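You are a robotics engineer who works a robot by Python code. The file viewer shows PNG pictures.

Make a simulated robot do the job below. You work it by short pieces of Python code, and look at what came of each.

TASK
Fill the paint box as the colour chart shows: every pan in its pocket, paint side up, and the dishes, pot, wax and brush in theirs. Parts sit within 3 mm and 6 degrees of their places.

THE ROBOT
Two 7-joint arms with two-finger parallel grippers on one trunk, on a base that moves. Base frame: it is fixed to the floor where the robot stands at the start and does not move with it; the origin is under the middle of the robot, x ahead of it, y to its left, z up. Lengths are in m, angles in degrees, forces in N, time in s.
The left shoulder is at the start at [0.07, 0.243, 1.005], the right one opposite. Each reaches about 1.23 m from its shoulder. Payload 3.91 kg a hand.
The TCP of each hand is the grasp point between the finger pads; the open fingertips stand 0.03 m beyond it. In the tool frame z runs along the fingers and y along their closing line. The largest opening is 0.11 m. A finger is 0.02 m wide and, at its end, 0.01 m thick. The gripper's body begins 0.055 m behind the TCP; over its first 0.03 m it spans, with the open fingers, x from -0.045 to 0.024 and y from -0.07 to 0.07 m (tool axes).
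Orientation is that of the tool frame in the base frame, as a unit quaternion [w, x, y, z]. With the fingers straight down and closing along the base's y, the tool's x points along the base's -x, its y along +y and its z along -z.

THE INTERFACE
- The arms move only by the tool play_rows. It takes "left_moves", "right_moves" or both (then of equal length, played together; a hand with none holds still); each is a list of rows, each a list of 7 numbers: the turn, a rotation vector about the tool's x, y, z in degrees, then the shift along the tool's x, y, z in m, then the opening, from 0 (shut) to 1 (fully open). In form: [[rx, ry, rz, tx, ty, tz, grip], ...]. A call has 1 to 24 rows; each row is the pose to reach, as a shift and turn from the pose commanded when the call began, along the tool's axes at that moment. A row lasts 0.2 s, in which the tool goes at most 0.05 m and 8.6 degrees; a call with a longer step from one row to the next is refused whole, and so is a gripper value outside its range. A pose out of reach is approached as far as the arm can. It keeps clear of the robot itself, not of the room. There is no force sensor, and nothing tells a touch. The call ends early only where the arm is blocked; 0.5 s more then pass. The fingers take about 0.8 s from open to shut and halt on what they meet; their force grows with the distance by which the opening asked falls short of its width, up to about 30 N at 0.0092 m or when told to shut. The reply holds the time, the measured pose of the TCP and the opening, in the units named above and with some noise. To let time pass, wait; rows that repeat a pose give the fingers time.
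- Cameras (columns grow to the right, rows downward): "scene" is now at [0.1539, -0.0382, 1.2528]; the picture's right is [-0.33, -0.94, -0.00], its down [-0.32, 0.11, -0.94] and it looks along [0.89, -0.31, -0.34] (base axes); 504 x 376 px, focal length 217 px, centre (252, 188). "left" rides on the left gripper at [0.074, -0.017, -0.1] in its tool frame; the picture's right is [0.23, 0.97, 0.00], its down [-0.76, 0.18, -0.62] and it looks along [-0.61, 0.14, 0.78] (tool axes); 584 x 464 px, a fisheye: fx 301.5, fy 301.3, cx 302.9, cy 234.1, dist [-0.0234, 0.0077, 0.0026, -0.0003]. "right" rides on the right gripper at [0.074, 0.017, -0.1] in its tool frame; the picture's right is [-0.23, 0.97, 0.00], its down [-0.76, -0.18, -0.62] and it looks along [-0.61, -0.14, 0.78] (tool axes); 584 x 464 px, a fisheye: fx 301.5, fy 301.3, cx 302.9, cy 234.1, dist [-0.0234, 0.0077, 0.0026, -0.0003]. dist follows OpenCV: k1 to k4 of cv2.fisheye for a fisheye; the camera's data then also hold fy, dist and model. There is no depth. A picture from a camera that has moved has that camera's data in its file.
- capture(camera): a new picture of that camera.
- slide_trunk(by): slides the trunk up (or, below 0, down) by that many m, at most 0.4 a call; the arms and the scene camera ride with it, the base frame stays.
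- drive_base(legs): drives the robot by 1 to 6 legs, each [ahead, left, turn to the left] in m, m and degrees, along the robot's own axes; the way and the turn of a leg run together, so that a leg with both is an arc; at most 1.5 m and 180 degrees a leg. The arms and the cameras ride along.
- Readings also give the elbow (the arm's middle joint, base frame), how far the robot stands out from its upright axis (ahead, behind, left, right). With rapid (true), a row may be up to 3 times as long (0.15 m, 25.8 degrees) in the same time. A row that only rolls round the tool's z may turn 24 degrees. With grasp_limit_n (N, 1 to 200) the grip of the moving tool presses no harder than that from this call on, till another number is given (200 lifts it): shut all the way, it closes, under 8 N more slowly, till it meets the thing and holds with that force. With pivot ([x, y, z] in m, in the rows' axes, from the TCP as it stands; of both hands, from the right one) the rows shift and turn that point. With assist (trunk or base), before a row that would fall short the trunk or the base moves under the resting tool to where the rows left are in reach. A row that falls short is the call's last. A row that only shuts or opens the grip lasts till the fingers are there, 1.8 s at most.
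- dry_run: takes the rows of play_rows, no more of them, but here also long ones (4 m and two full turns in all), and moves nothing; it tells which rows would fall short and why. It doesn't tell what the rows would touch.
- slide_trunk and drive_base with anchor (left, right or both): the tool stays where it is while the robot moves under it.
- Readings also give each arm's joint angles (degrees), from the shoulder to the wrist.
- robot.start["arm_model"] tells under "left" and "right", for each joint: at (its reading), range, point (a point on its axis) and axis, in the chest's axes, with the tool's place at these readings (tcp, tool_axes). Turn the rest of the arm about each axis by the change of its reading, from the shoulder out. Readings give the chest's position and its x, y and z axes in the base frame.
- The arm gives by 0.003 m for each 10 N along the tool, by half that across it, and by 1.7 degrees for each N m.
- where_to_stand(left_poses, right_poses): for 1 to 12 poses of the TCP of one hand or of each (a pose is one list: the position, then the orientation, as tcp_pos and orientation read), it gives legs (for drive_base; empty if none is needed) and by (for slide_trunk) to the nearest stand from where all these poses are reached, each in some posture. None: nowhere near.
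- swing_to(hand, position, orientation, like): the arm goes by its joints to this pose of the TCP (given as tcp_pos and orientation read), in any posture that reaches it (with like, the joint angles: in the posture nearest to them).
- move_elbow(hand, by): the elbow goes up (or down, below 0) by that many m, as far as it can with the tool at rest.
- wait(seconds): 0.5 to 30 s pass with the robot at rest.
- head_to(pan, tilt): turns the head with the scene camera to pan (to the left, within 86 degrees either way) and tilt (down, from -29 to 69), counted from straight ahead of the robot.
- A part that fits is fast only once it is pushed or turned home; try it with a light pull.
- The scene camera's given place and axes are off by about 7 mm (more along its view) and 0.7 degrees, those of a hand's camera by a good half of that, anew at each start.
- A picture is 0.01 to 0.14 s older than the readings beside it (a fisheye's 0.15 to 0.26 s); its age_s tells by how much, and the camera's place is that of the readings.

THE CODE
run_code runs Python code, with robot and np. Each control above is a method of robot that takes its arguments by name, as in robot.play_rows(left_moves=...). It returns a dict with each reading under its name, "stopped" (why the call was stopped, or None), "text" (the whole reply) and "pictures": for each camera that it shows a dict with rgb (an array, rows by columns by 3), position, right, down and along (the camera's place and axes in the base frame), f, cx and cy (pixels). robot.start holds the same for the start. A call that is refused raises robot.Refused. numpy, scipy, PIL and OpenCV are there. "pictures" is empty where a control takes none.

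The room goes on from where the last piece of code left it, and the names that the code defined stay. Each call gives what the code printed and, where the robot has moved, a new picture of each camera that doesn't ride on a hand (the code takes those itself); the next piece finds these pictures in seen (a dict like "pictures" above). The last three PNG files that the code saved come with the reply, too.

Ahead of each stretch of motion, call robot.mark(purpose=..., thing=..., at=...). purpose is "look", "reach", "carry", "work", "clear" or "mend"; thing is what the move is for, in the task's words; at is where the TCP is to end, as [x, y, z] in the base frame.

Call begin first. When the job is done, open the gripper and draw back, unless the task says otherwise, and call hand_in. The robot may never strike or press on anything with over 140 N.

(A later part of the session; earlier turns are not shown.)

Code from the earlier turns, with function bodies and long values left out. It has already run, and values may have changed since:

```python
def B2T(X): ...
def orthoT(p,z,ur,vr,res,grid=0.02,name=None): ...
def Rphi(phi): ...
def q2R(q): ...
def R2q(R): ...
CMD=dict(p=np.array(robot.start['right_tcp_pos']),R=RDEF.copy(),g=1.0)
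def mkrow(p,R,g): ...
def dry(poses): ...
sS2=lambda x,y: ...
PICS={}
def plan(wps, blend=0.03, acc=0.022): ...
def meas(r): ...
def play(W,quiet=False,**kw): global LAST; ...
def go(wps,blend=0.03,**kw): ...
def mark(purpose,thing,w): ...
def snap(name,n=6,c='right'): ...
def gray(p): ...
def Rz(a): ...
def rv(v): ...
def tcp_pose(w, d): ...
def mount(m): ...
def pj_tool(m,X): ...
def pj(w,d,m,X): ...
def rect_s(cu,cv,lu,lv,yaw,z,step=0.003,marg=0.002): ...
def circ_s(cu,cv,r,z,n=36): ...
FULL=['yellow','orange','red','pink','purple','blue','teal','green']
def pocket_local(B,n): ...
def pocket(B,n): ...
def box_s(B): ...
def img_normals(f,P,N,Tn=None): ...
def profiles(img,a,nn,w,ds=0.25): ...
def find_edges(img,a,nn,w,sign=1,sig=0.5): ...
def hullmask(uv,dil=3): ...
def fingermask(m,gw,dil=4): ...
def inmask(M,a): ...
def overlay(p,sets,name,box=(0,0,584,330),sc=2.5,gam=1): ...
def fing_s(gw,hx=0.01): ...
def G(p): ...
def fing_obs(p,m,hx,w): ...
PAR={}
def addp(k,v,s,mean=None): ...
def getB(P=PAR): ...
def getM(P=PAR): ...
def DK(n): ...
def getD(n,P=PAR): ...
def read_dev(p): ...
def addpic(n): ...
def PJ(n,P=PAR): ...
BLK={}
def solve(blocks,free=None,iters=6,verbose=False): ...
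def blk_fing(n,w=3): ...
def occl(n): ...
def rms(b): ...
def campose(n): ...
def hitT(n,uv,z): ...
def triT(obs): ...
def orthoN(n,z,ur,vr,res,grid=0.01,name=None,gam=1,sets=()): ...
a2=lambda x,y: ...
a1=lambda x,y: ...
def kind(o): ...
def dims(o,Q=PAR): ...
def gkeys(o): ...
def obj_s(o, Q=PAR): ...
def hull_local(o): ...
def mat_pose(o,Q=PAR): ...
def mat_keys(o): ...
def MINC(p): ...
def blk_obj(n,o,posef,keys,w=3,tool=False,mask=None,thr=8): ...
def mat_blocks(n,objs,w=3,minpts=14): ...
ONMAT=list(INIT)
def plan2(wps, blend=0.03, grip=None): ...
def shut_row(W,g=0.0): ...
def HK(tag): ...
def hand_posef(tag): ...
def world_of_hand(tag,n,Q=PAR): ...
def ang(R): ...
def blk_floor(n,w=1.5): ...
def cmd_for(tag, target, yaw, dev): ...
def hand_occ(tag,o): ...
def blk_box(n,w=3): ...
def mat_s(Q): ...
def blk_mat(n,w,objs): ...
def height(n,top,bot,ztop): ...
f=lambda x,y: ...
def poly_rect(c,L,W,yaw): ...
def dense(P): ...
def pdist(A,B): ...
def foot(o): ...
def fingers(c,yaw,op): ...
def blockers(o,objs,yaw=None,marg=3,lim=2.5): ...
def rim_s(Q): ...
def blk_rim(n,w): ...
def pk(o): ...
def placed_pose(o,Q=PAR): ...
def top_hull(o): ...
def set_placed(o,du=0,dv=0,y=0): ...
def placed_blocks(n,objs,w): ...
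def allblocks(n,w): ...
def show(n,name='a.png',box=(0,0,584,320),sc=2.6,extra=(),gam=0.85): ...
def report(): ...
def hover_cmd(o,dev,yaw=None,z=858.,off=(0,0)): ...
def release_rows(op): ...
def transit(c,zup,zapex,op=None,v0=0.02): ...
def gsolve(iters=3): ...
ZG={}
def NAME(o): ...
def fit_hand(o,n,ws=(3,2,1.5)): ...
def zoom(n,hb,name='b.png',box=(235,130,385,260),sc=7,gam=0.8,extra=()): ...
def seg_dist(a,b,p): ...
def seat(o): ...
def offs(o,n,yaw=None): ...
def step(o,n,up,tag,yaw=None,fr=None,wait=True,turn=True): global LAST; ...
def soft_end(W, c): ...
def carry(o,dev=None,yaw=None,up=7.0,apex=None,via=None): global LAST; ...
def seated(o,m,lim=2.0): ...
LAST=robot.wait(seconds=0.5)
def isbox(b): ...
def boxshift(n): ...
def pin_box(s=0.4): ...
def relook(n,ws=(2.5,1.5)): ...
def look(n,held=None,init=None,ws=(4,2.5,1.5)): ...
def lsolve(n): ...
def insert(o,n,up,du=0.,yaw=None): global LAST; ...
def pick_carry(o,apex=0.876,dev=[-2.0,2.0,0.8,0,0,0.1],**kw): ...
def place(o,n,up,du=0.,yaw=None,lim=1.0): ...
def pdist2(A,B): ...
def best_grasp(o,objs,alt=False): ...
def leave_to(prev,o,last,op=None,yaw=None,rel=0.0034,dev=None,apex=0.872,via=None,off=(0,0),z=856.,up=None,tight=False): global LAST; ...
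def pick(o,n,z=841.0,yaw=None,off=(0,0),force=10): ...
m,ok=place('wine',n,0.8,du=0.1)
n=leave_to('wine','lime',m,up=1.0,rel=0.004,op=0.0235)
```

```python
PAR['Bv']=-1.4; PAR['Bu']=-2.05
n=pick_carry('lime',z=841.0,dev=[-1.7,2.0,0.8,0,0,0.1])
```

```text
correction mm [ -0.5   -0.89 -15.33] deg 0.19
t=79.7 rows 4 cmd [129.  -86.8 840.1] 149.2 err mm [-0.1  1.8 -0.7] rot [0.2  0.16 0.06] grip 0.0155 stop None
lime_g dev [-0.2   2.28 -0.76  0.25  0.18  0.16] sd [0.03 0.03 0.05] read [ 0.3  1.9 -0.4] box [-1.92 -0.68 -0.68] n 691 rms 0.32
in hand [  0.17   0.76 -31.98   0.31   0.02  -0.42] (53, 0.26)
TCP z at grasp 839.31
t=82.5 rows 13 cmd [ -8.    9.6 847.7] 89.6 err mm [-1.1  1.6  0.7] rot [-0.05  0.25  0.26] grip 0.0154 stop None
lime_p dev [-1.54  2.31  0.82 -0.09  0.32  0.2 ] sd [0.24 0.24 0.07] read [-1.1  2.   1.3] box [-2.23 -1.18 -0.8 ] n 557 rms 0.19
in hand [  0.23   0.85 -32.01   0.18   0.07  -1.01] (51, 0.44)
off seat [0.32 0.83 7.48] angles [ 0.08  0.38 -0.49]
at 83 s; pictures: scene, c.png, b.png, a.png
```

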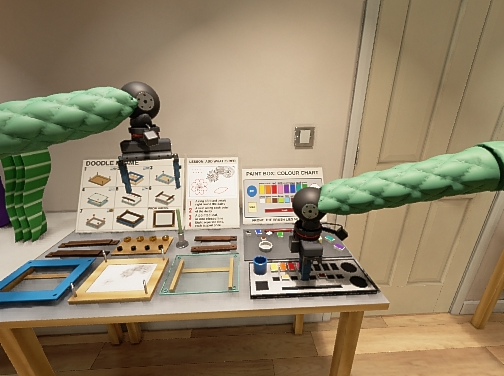

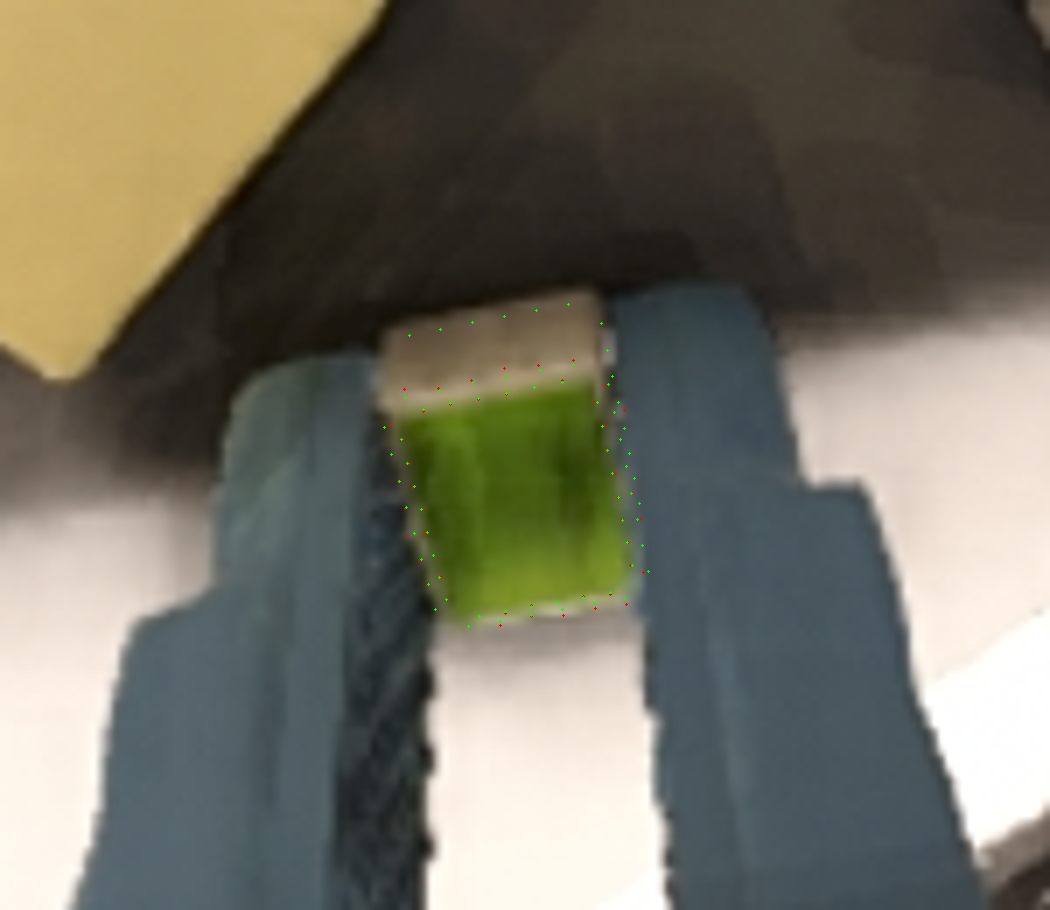

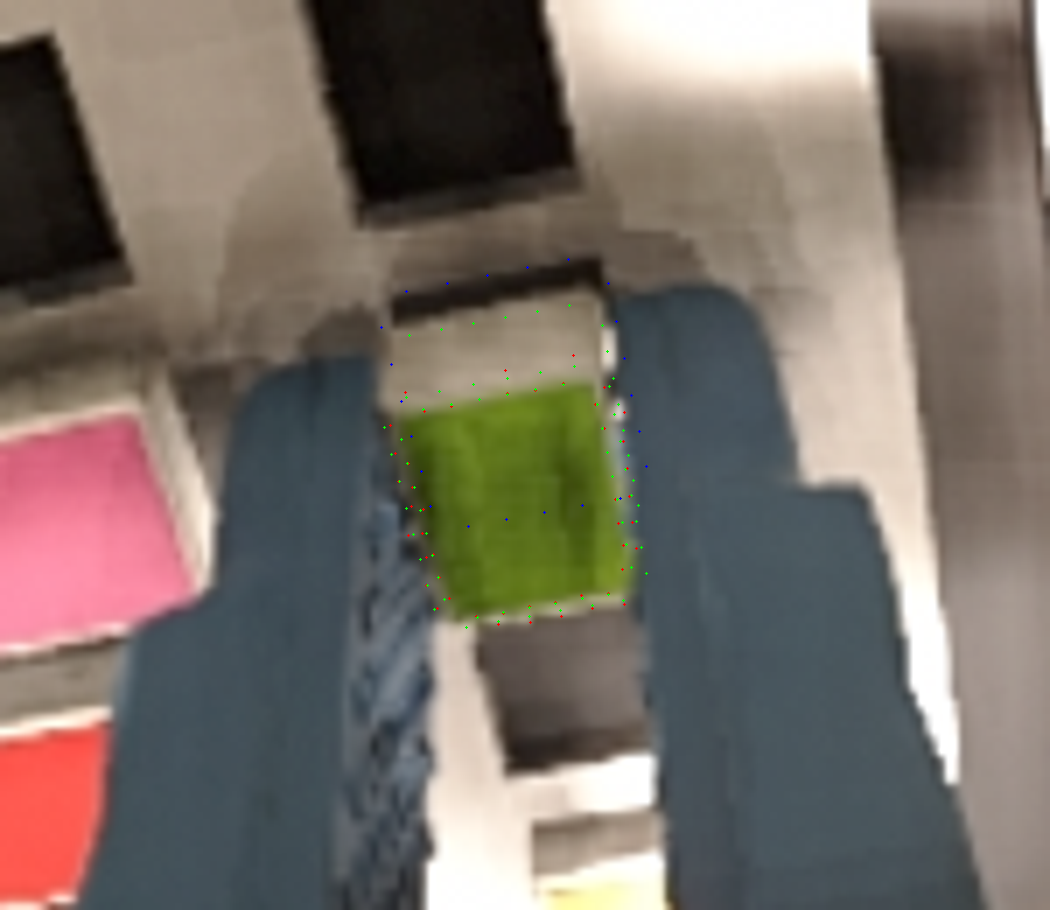

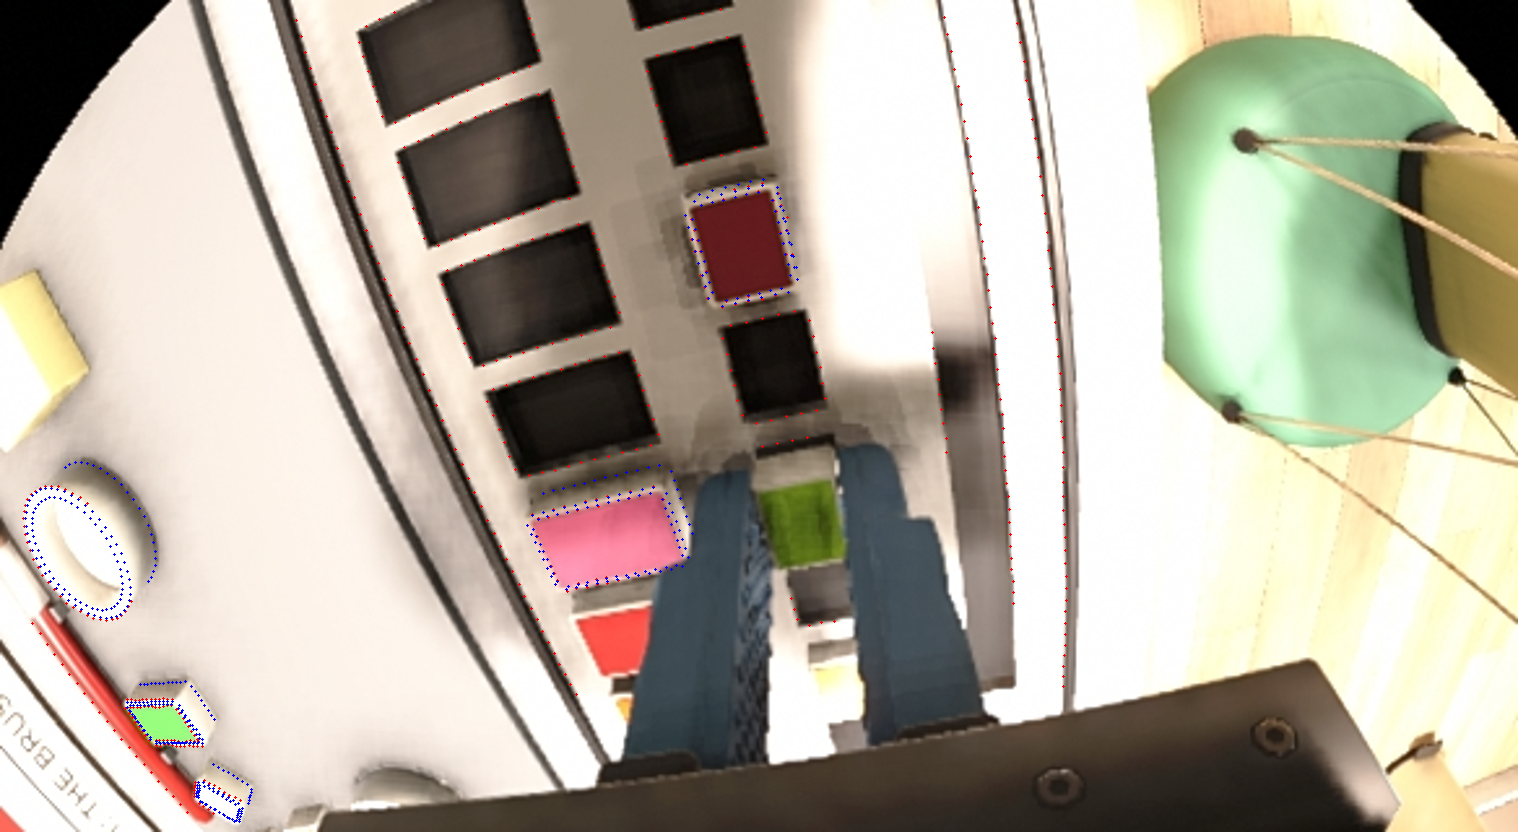

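```python
def auto_up(o): 
    tip=ZG[o]-30+PAR['lift']; return float(np.clip((814.9 if o in FULL else 813.0)-tip,0.7,2.6))
up=auto_up('lime'); print(up)
m,ok=place('lime',n,up,du=0.0); assert ok
n=leave_to('lime','brown',m,up=up+0.2,rel=0.004,op=0.0235)
```

```text
1.9747506660419276
t=83.9 rows 3 cmd [ -8.4   8.8 842.2] 89.6 err mm [-1.9  1.3  1.8] rot [-0.02  0.41  0.26] grip 0.0154 stop None
lime_s dev [-1.32  2.27  1.12 -0.16  0.35  0.22] sd [0.25 0.24 0.07] read [-1.2  1.4  1.5] box [-2.53 -1.4  -0.76] n 531 rms 0.19
in hand [  0.3    0.83 -31.99   0.17   0.02  -1.17] (51, 0.43)
off seat [0.58 0.13 2.3 ] angles [ 0.01  0.37 -0.54]
in pocket
released at 0.0194
t=88.2 rows 15 cmd [192.7 101.8 855.4] 5.7 err mm [-1.3  2.7 -0.6] rot [-0.11  0.01  0.12] grip 0.0233 stop None
brown_h dev [-1.16  3.17  1.76 -0.1   0.05  0.05] sd [0.05 0.03 0.06] read [-0.8  3.9 -0.7] box [-2.53 -1.4  -0.76] n 598 rms 0.34
brown [191.44 103.56 -84.23 807.29] [('brown', (53, 0.24))]
at 88 s; pictures: scene, b.png, a.png
```

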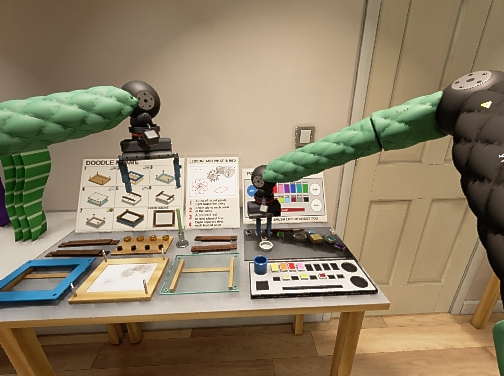

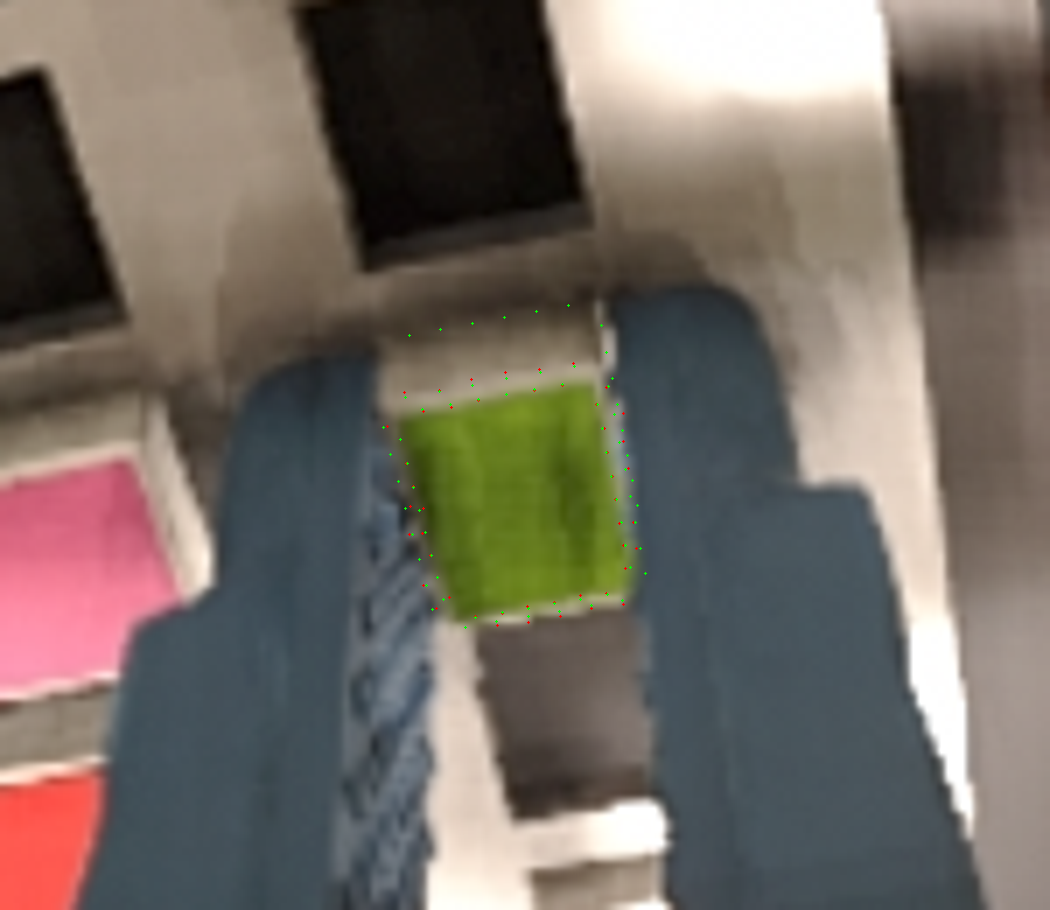

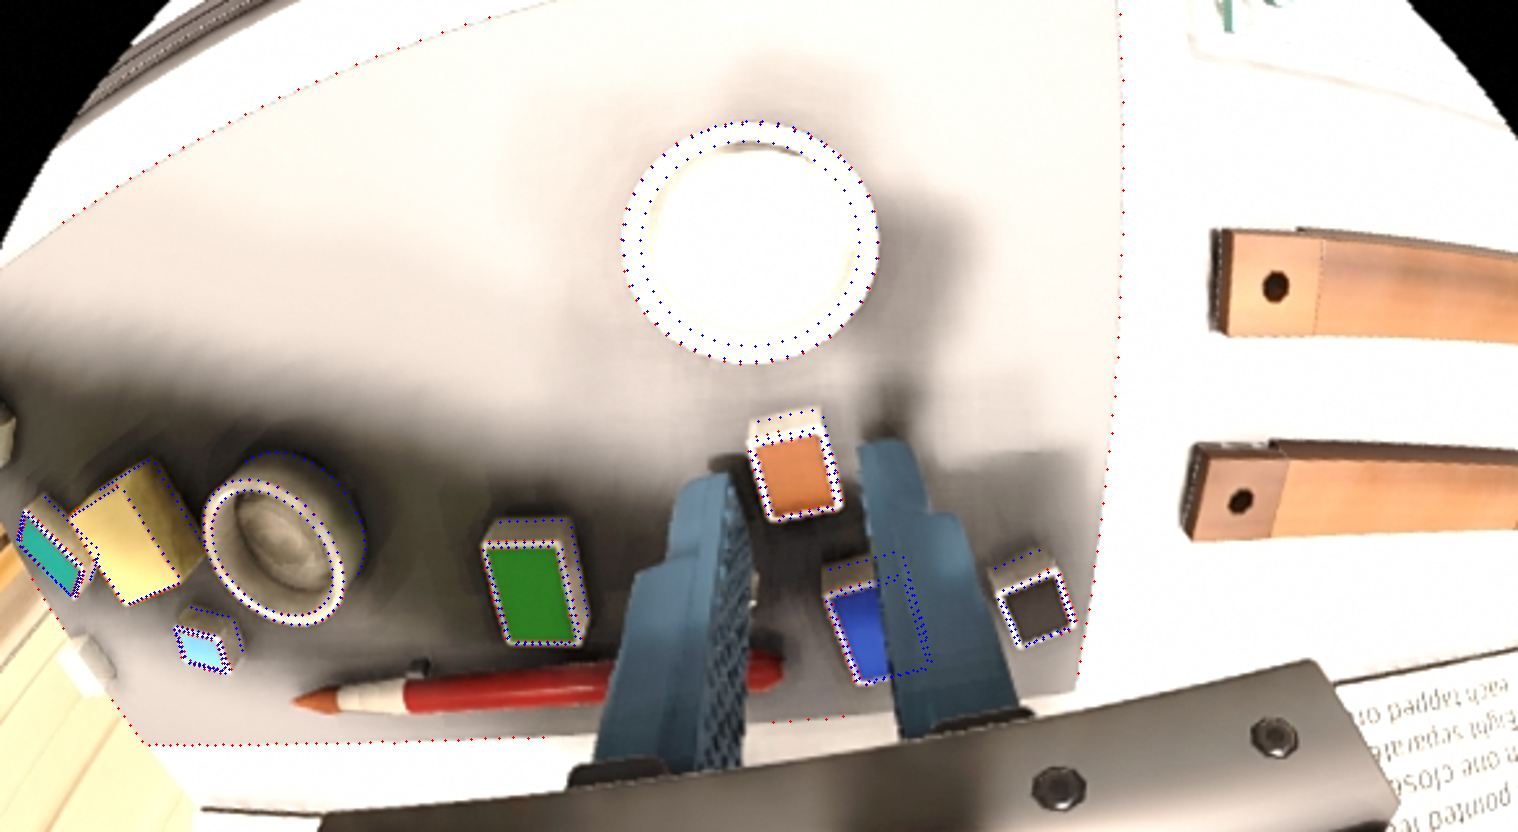

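```python
_pick=pick
def pick(o,n,rest=False,**kw):
    if not rest:
        d1,d2=read_dev(PICS[n]); k=DK(n)[2]; sv=PAR[k]; PAR[k]=0.25*(d1[2]+d2[2])+0.35
        hb=_pick(o,n,**kw); PAR[k]=sv; return hb
    return _pick(o,n,**kw)
n=pick_carry('brown',z=841.1,dev=[-1.4,2.0,0.8,0,0,0.0])
```

```text
correction mm [ -0.05  -1.37 -14.32] deg 0.05
t=90.2 rows 4 cmd [192.6 100.4 841.1] 5.7 err mm [-1.4  1.6  0.6] rot [0.13 0.22 0.07] grip 0.0155 stop None
brown_g dev [-2.02  2.34  0.16 -0.01  0.24  0.14] sd [0.04 0.03 0.05] read [-1.4  2.1  0.5] box [-2.53 -1.4  -0.76] n 501 rms 0.33
in hand [  0.17   0.59 -33.95   0.25   0.05  -0.41] (54, 0.35)
TCP z at grasp 841.24
t=93.7 rows 16 cmd [ -8.6  35.1 849.7] 89.6 err mm [-0.7  2.2  1.9] rot [-0.11  0.34  0.25] grip 0.0154 stop None
brown_p dev [-0.54  2.42  0.75 -0.23  0.28  0.07] sd [0.24 0.25 0.08] read [0.2 2.5 1.2] box [-2.24 -1.39 -0.76] n 653 rms 0.25
in hand [  0.26   0.61 -33.88   0.25  -0.04  -0.67] (46, 0.38)
off seat [0.5  0.3  7.51] angles [ 0.02  0.23 -0.19]
at 94 s; pictures: scene, c.png, b.png, a.png
```

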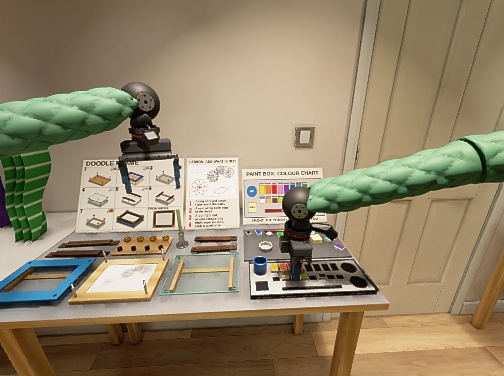

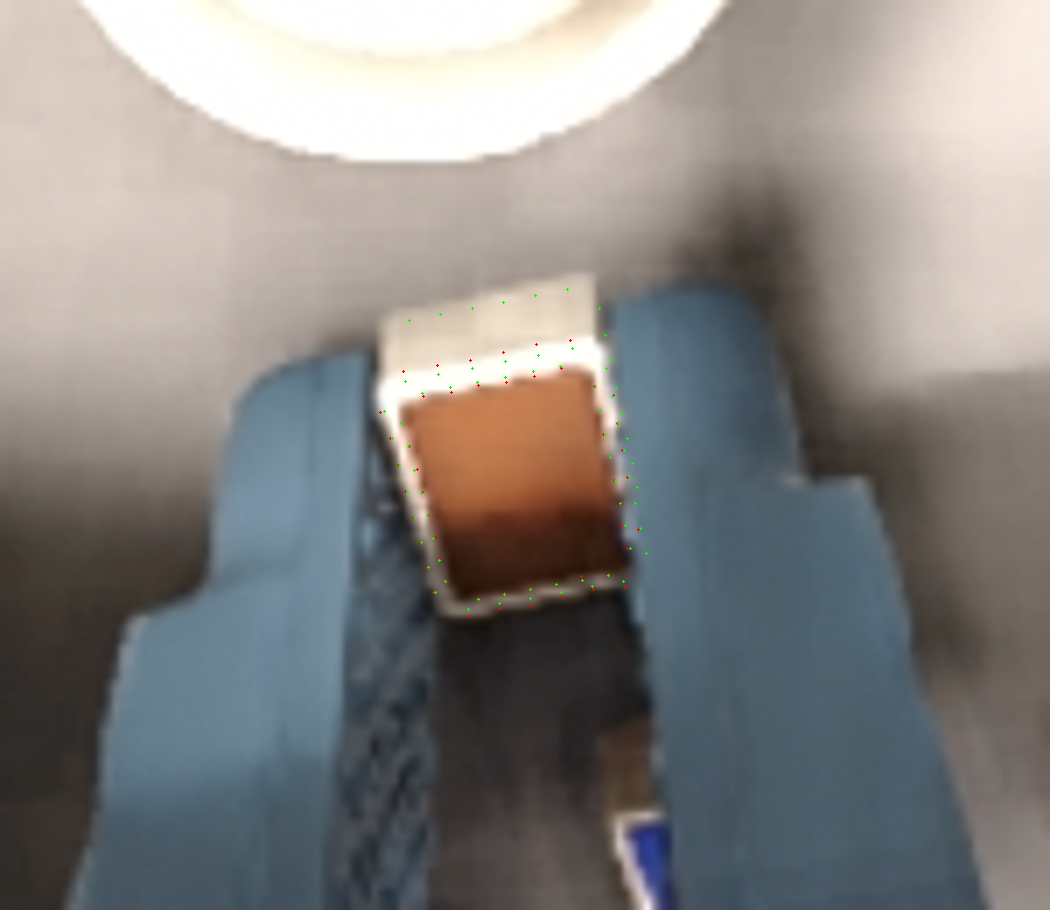

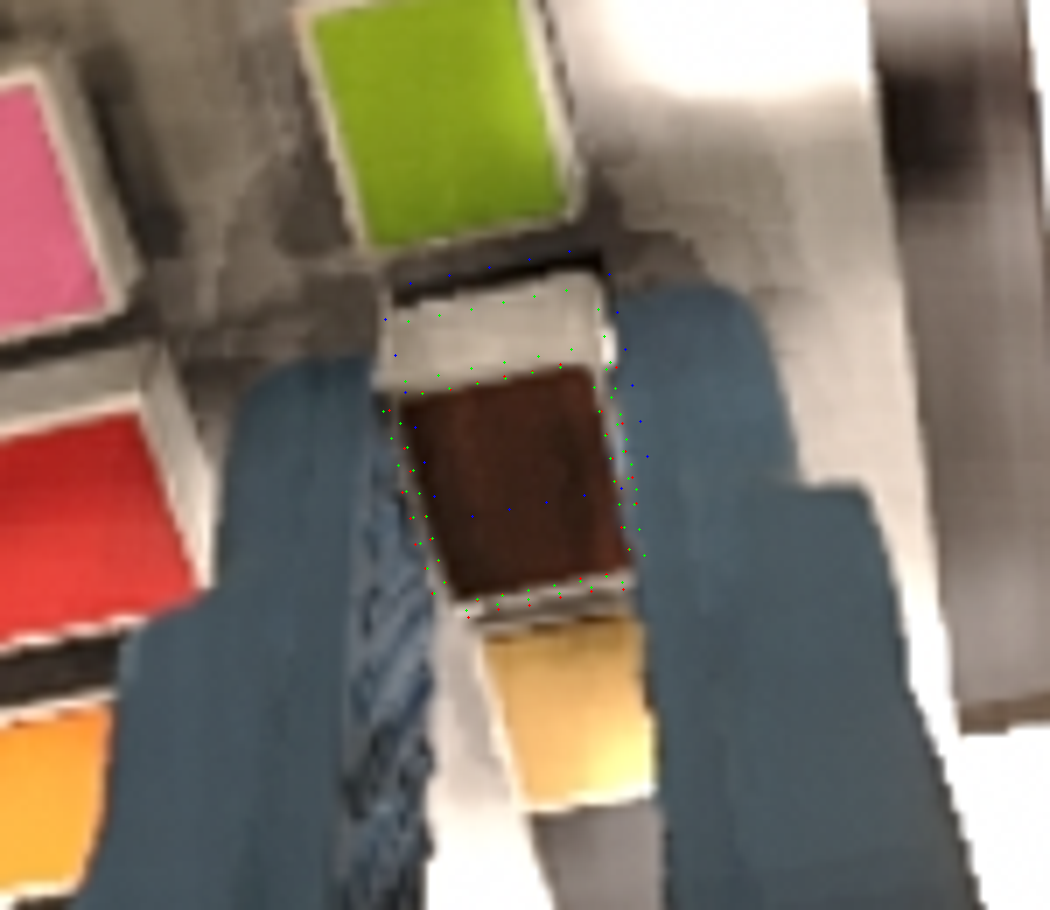

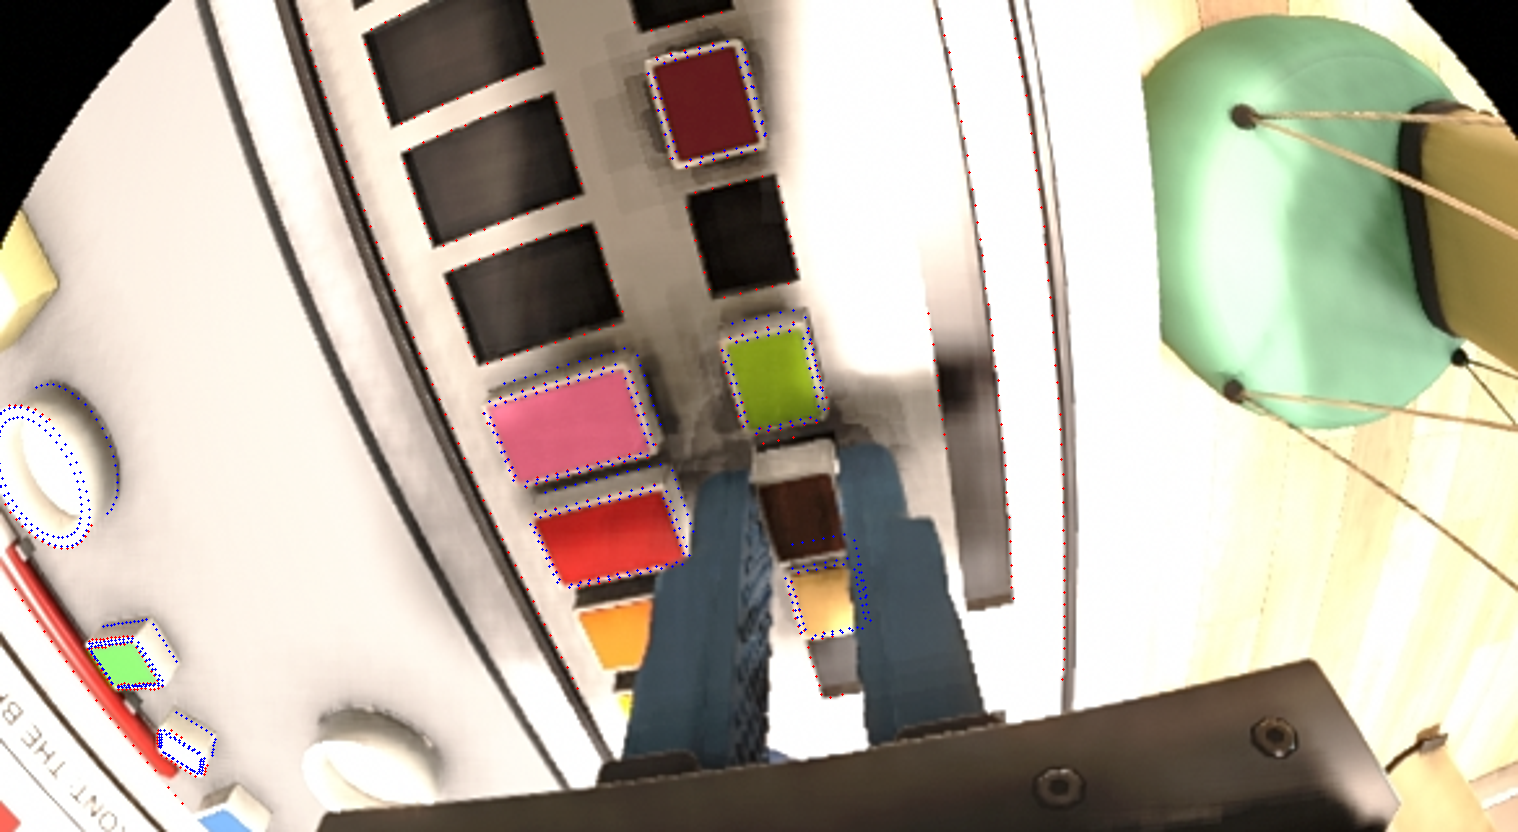

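```python
def auto_du(n): return float(np.clip(0.35*(getD(n)[0]+1.6),-0.3,0.35))
up=auto_up('brown'); m,ok=place('brown',n,up,du=auto_du(n)); assert ok
n=leave_to('brown','sky',m,up=up+0.2,rel=0.0034,op=0.0222,off=(0.6,1.0))
```

```text
t=95.2 rows 3 cmd [ -8.7  34.8 842.9] 89.6 err mm [-0.1  1.9  0.9] rot [0.05 0.32 0.09] grip 0.0154 stop None
brown_s dev [-0.56  1.94  0.95 -0.1   0.34  0.08] sd [0.26 0.25 0.08] read [-0.1  2.3  1.2] box [-2.13 -1.41 -0.74] n 627 rms 0.24
in hand [  0.25   0.58 -33.89   0.16  -0.04  -0.6 ] (52, 0.28)
off seat [ 0.19 -0.42  0.9 ] angles [ 0.05  0.3  -0.13]
in pocket
released at 0.0183
t=99.0 rows 11 cmd [221.2 -85.7 855.4] 69.5 err mm [-0.2  0.7  1.1] rot [ 0.21 -0.15  0.04] grip 0.0225 stop None
sky_h dev [-0.77  0.91  2.74  0.29 -0.01 -0.02] sd [0.06 0.05 0.07] read [-0.1  1.   1.4] box [-1.74 -1.47 -0.67] n 390 rms 0.25
sky [219.1  -84.64 -20.48 807.29] [('sky', (44, 0.38))]
at 99 s; pictures: scene, b.png, a.png
```

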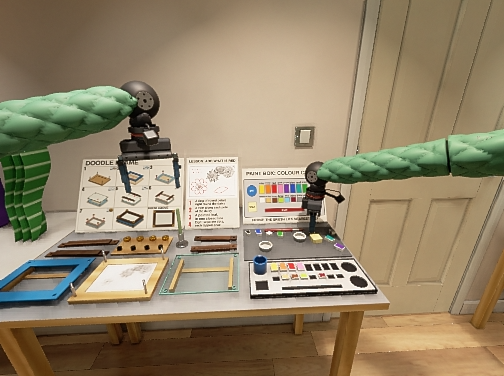

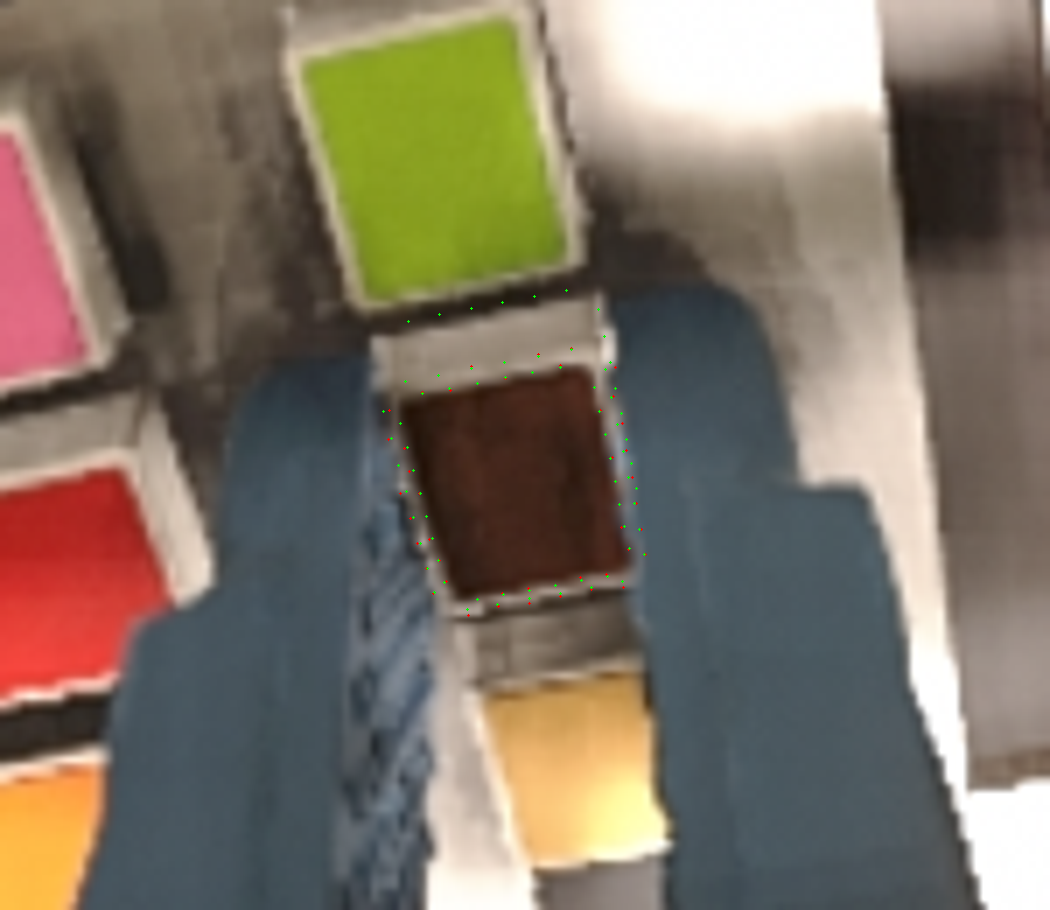

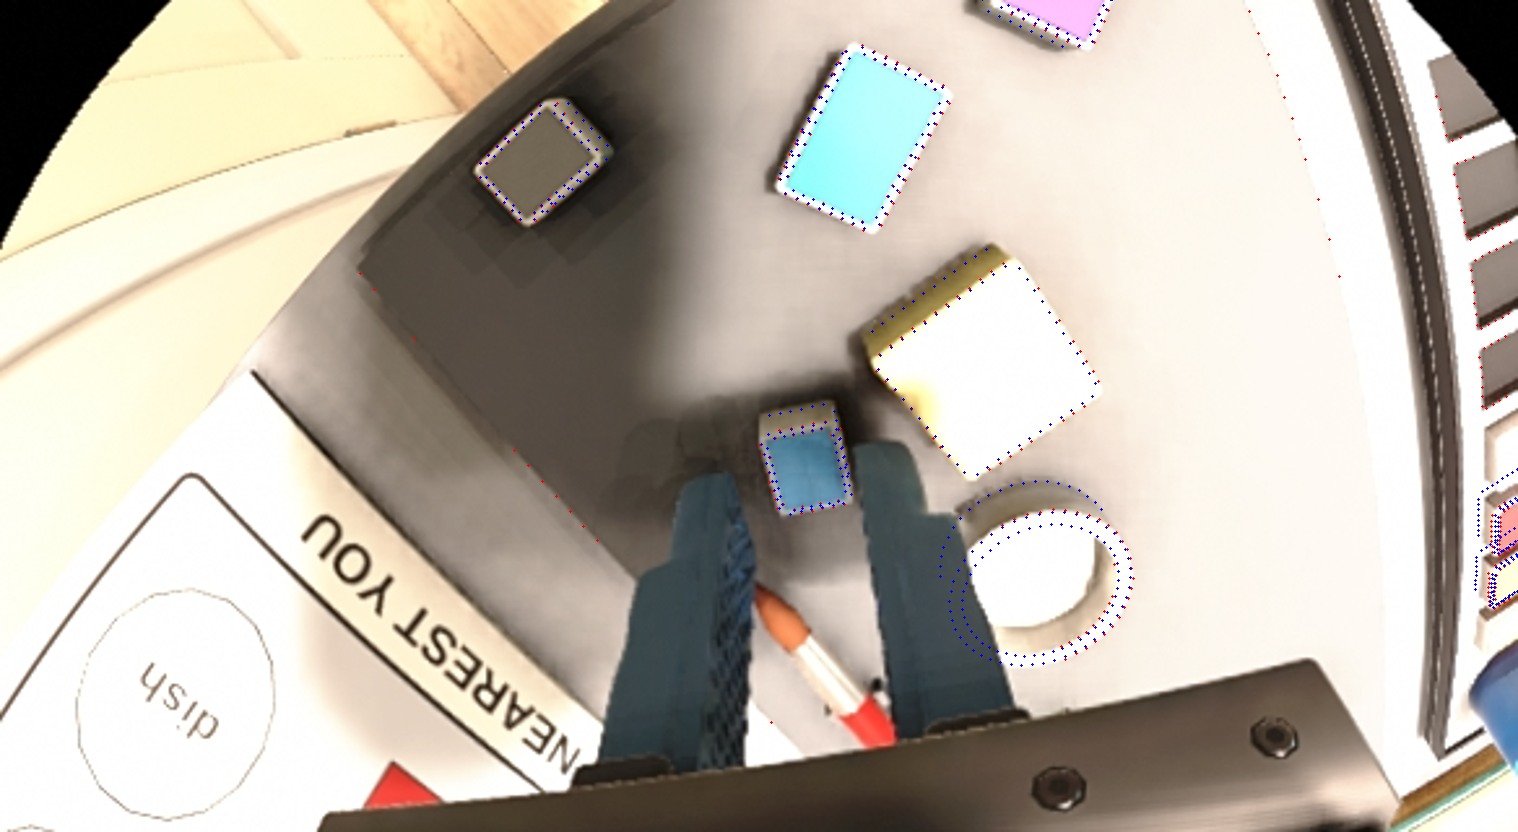

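```python
PAR['Bv']=-1.4; PAR['Bu']=-2.15; PAR['Byaw']=-0.74
n=pick_carry('sky',z=841.1,off=(0.9,1.0),dev=[-1.4,2.1,0.8,0,0,0.1])
```

```text
correction mm [ -0.13   0.77 -15.37] deg 0.09
t=100.8 rows 4 cmd [221.1 -84.9 840. ] 69.5 err mm [-0.4 -0.  -0. ] rot [-0.1   0.2  -0.05] grip 0.0155 stop None
sky_g dev [-0.55  1.84 -0.18  0.22  0.16 -0.07] sd [0.05 0.04 0.08] read [0.3 1.3 0.8] box [-1.86 -1.4  -0.7 ] n 220 rms 0.33
in hand [  0.27  -2.33 -32.54   0.2    0.02  -0.92] (52, 0.35)
TCP z at grasp 839.85
t=103.4 rows 11 cmd [ -8.7 -14.1 848.2] 90.1 err mm [-1.5  1.9  0.6] rot [-0.14  0.18  0.03] grip 0.0154 stop None
sky_p dev [-1.27  2.07  0.85 -0.11  0.18 -0.01] sd [0.25 0.23 0.08] read [-0.9  2.   0.4] box [-2.56 -1.6  -0.75] n 566 rms 0.23
in hand [  0.21  -2.26 -32.55   0.08   0.    -1.01] (49, 0.28)
off seat [0.68 0.16 7.53] angles [-0.02  0.18 -0.19]
at 104 s; pictures: scene, c.png, b.png, a.png
```

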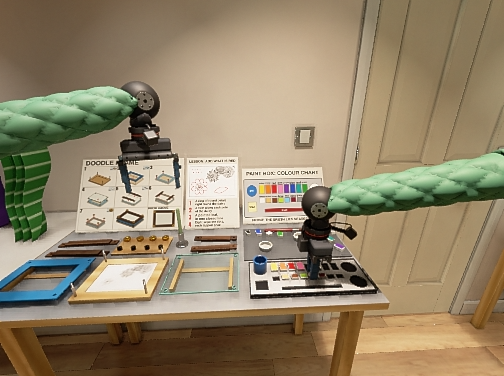

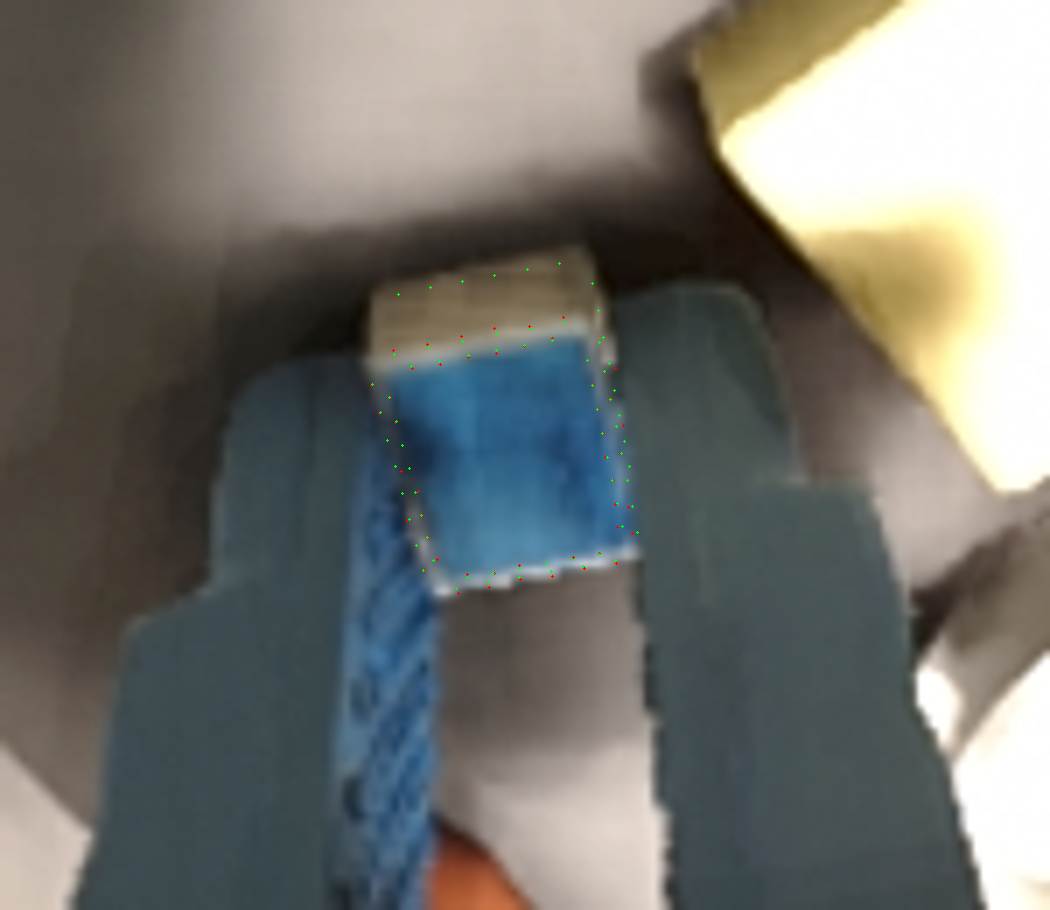

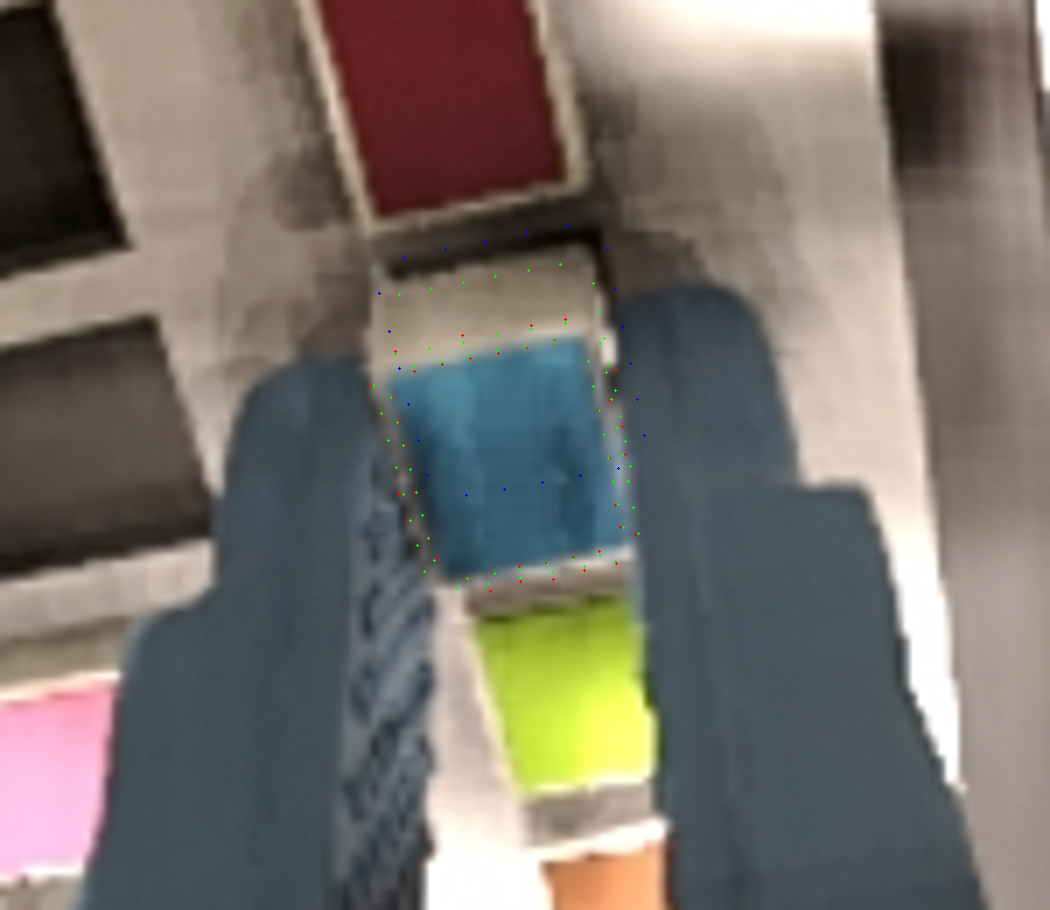

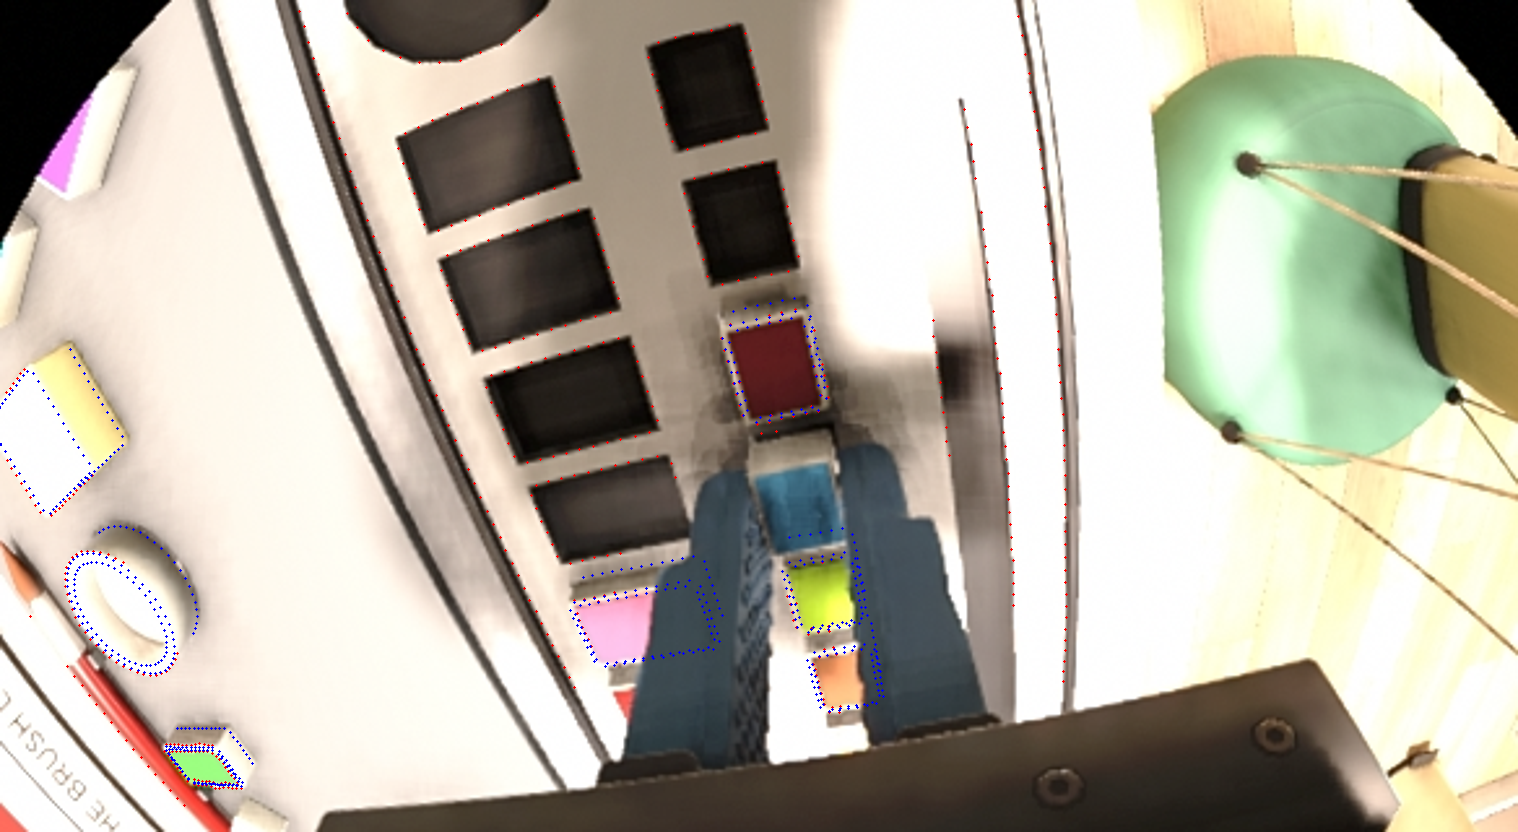

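```python
up=auto_up('sky'); m,ok=place('sky',n,up,du=auto_du(n)); assert ok
YW=PAR['wax.y']-90
print(blockers('wax',ONMAT+['brush'],YW,marg=4.5,lim=6))
n=leave_to('sky','wax',m,up=up+0.2,rel=0.0034,op=0.040,yaw=YW,z=860,apex=0.874,dev=[-1,2,0.3,0,0,0])
```

```text
t=104.9 rows 3 cmd [ -9.3 -14.2 842.2] 90.1 err mm [-1.8  1.  -1. ] rot [0.02 0.16 0.03] grip 0.0154 stop None
sky_s dev [-1.12  1.59  1.11 -0.03  0.2   0.02] sd [0.25 0.23 0.07] read [-1.   2.5  0.6] box [-2.71 -1.67 -0.73] n 541 rms 0.20
in hand [  0.22  -2.35 -32.58  -0.16  -0.    -0.7 ] (53, 0.29)
off seat [ 0.41 -0.45  1.67] angles [-0.19  0.2   0.17]
in pocket
{'teal': 3.0, 'dishA': 2.0}
released at 0.0184
t=109.3 rows 15 cmd [177.5 -87.8 859.7] 7.2 err mm [-1.   0.9  0.2] rot [0.25 0.21 0.06] grip 0.0403 stop None
wax_h dev [-1.45  2.06  0.75  0.09  0.5   0.1 ] sd [0.06 0.05 0.05] read [-0.5  1.3  0.3] box [-2.71 -1.67 -0.73] n 469 rms 0.25
wax [176.49 -85.81   7.2  807.29] [('wax', (44, 0.65))]
at 109 s; pictures: scene, b.png, a.png
```

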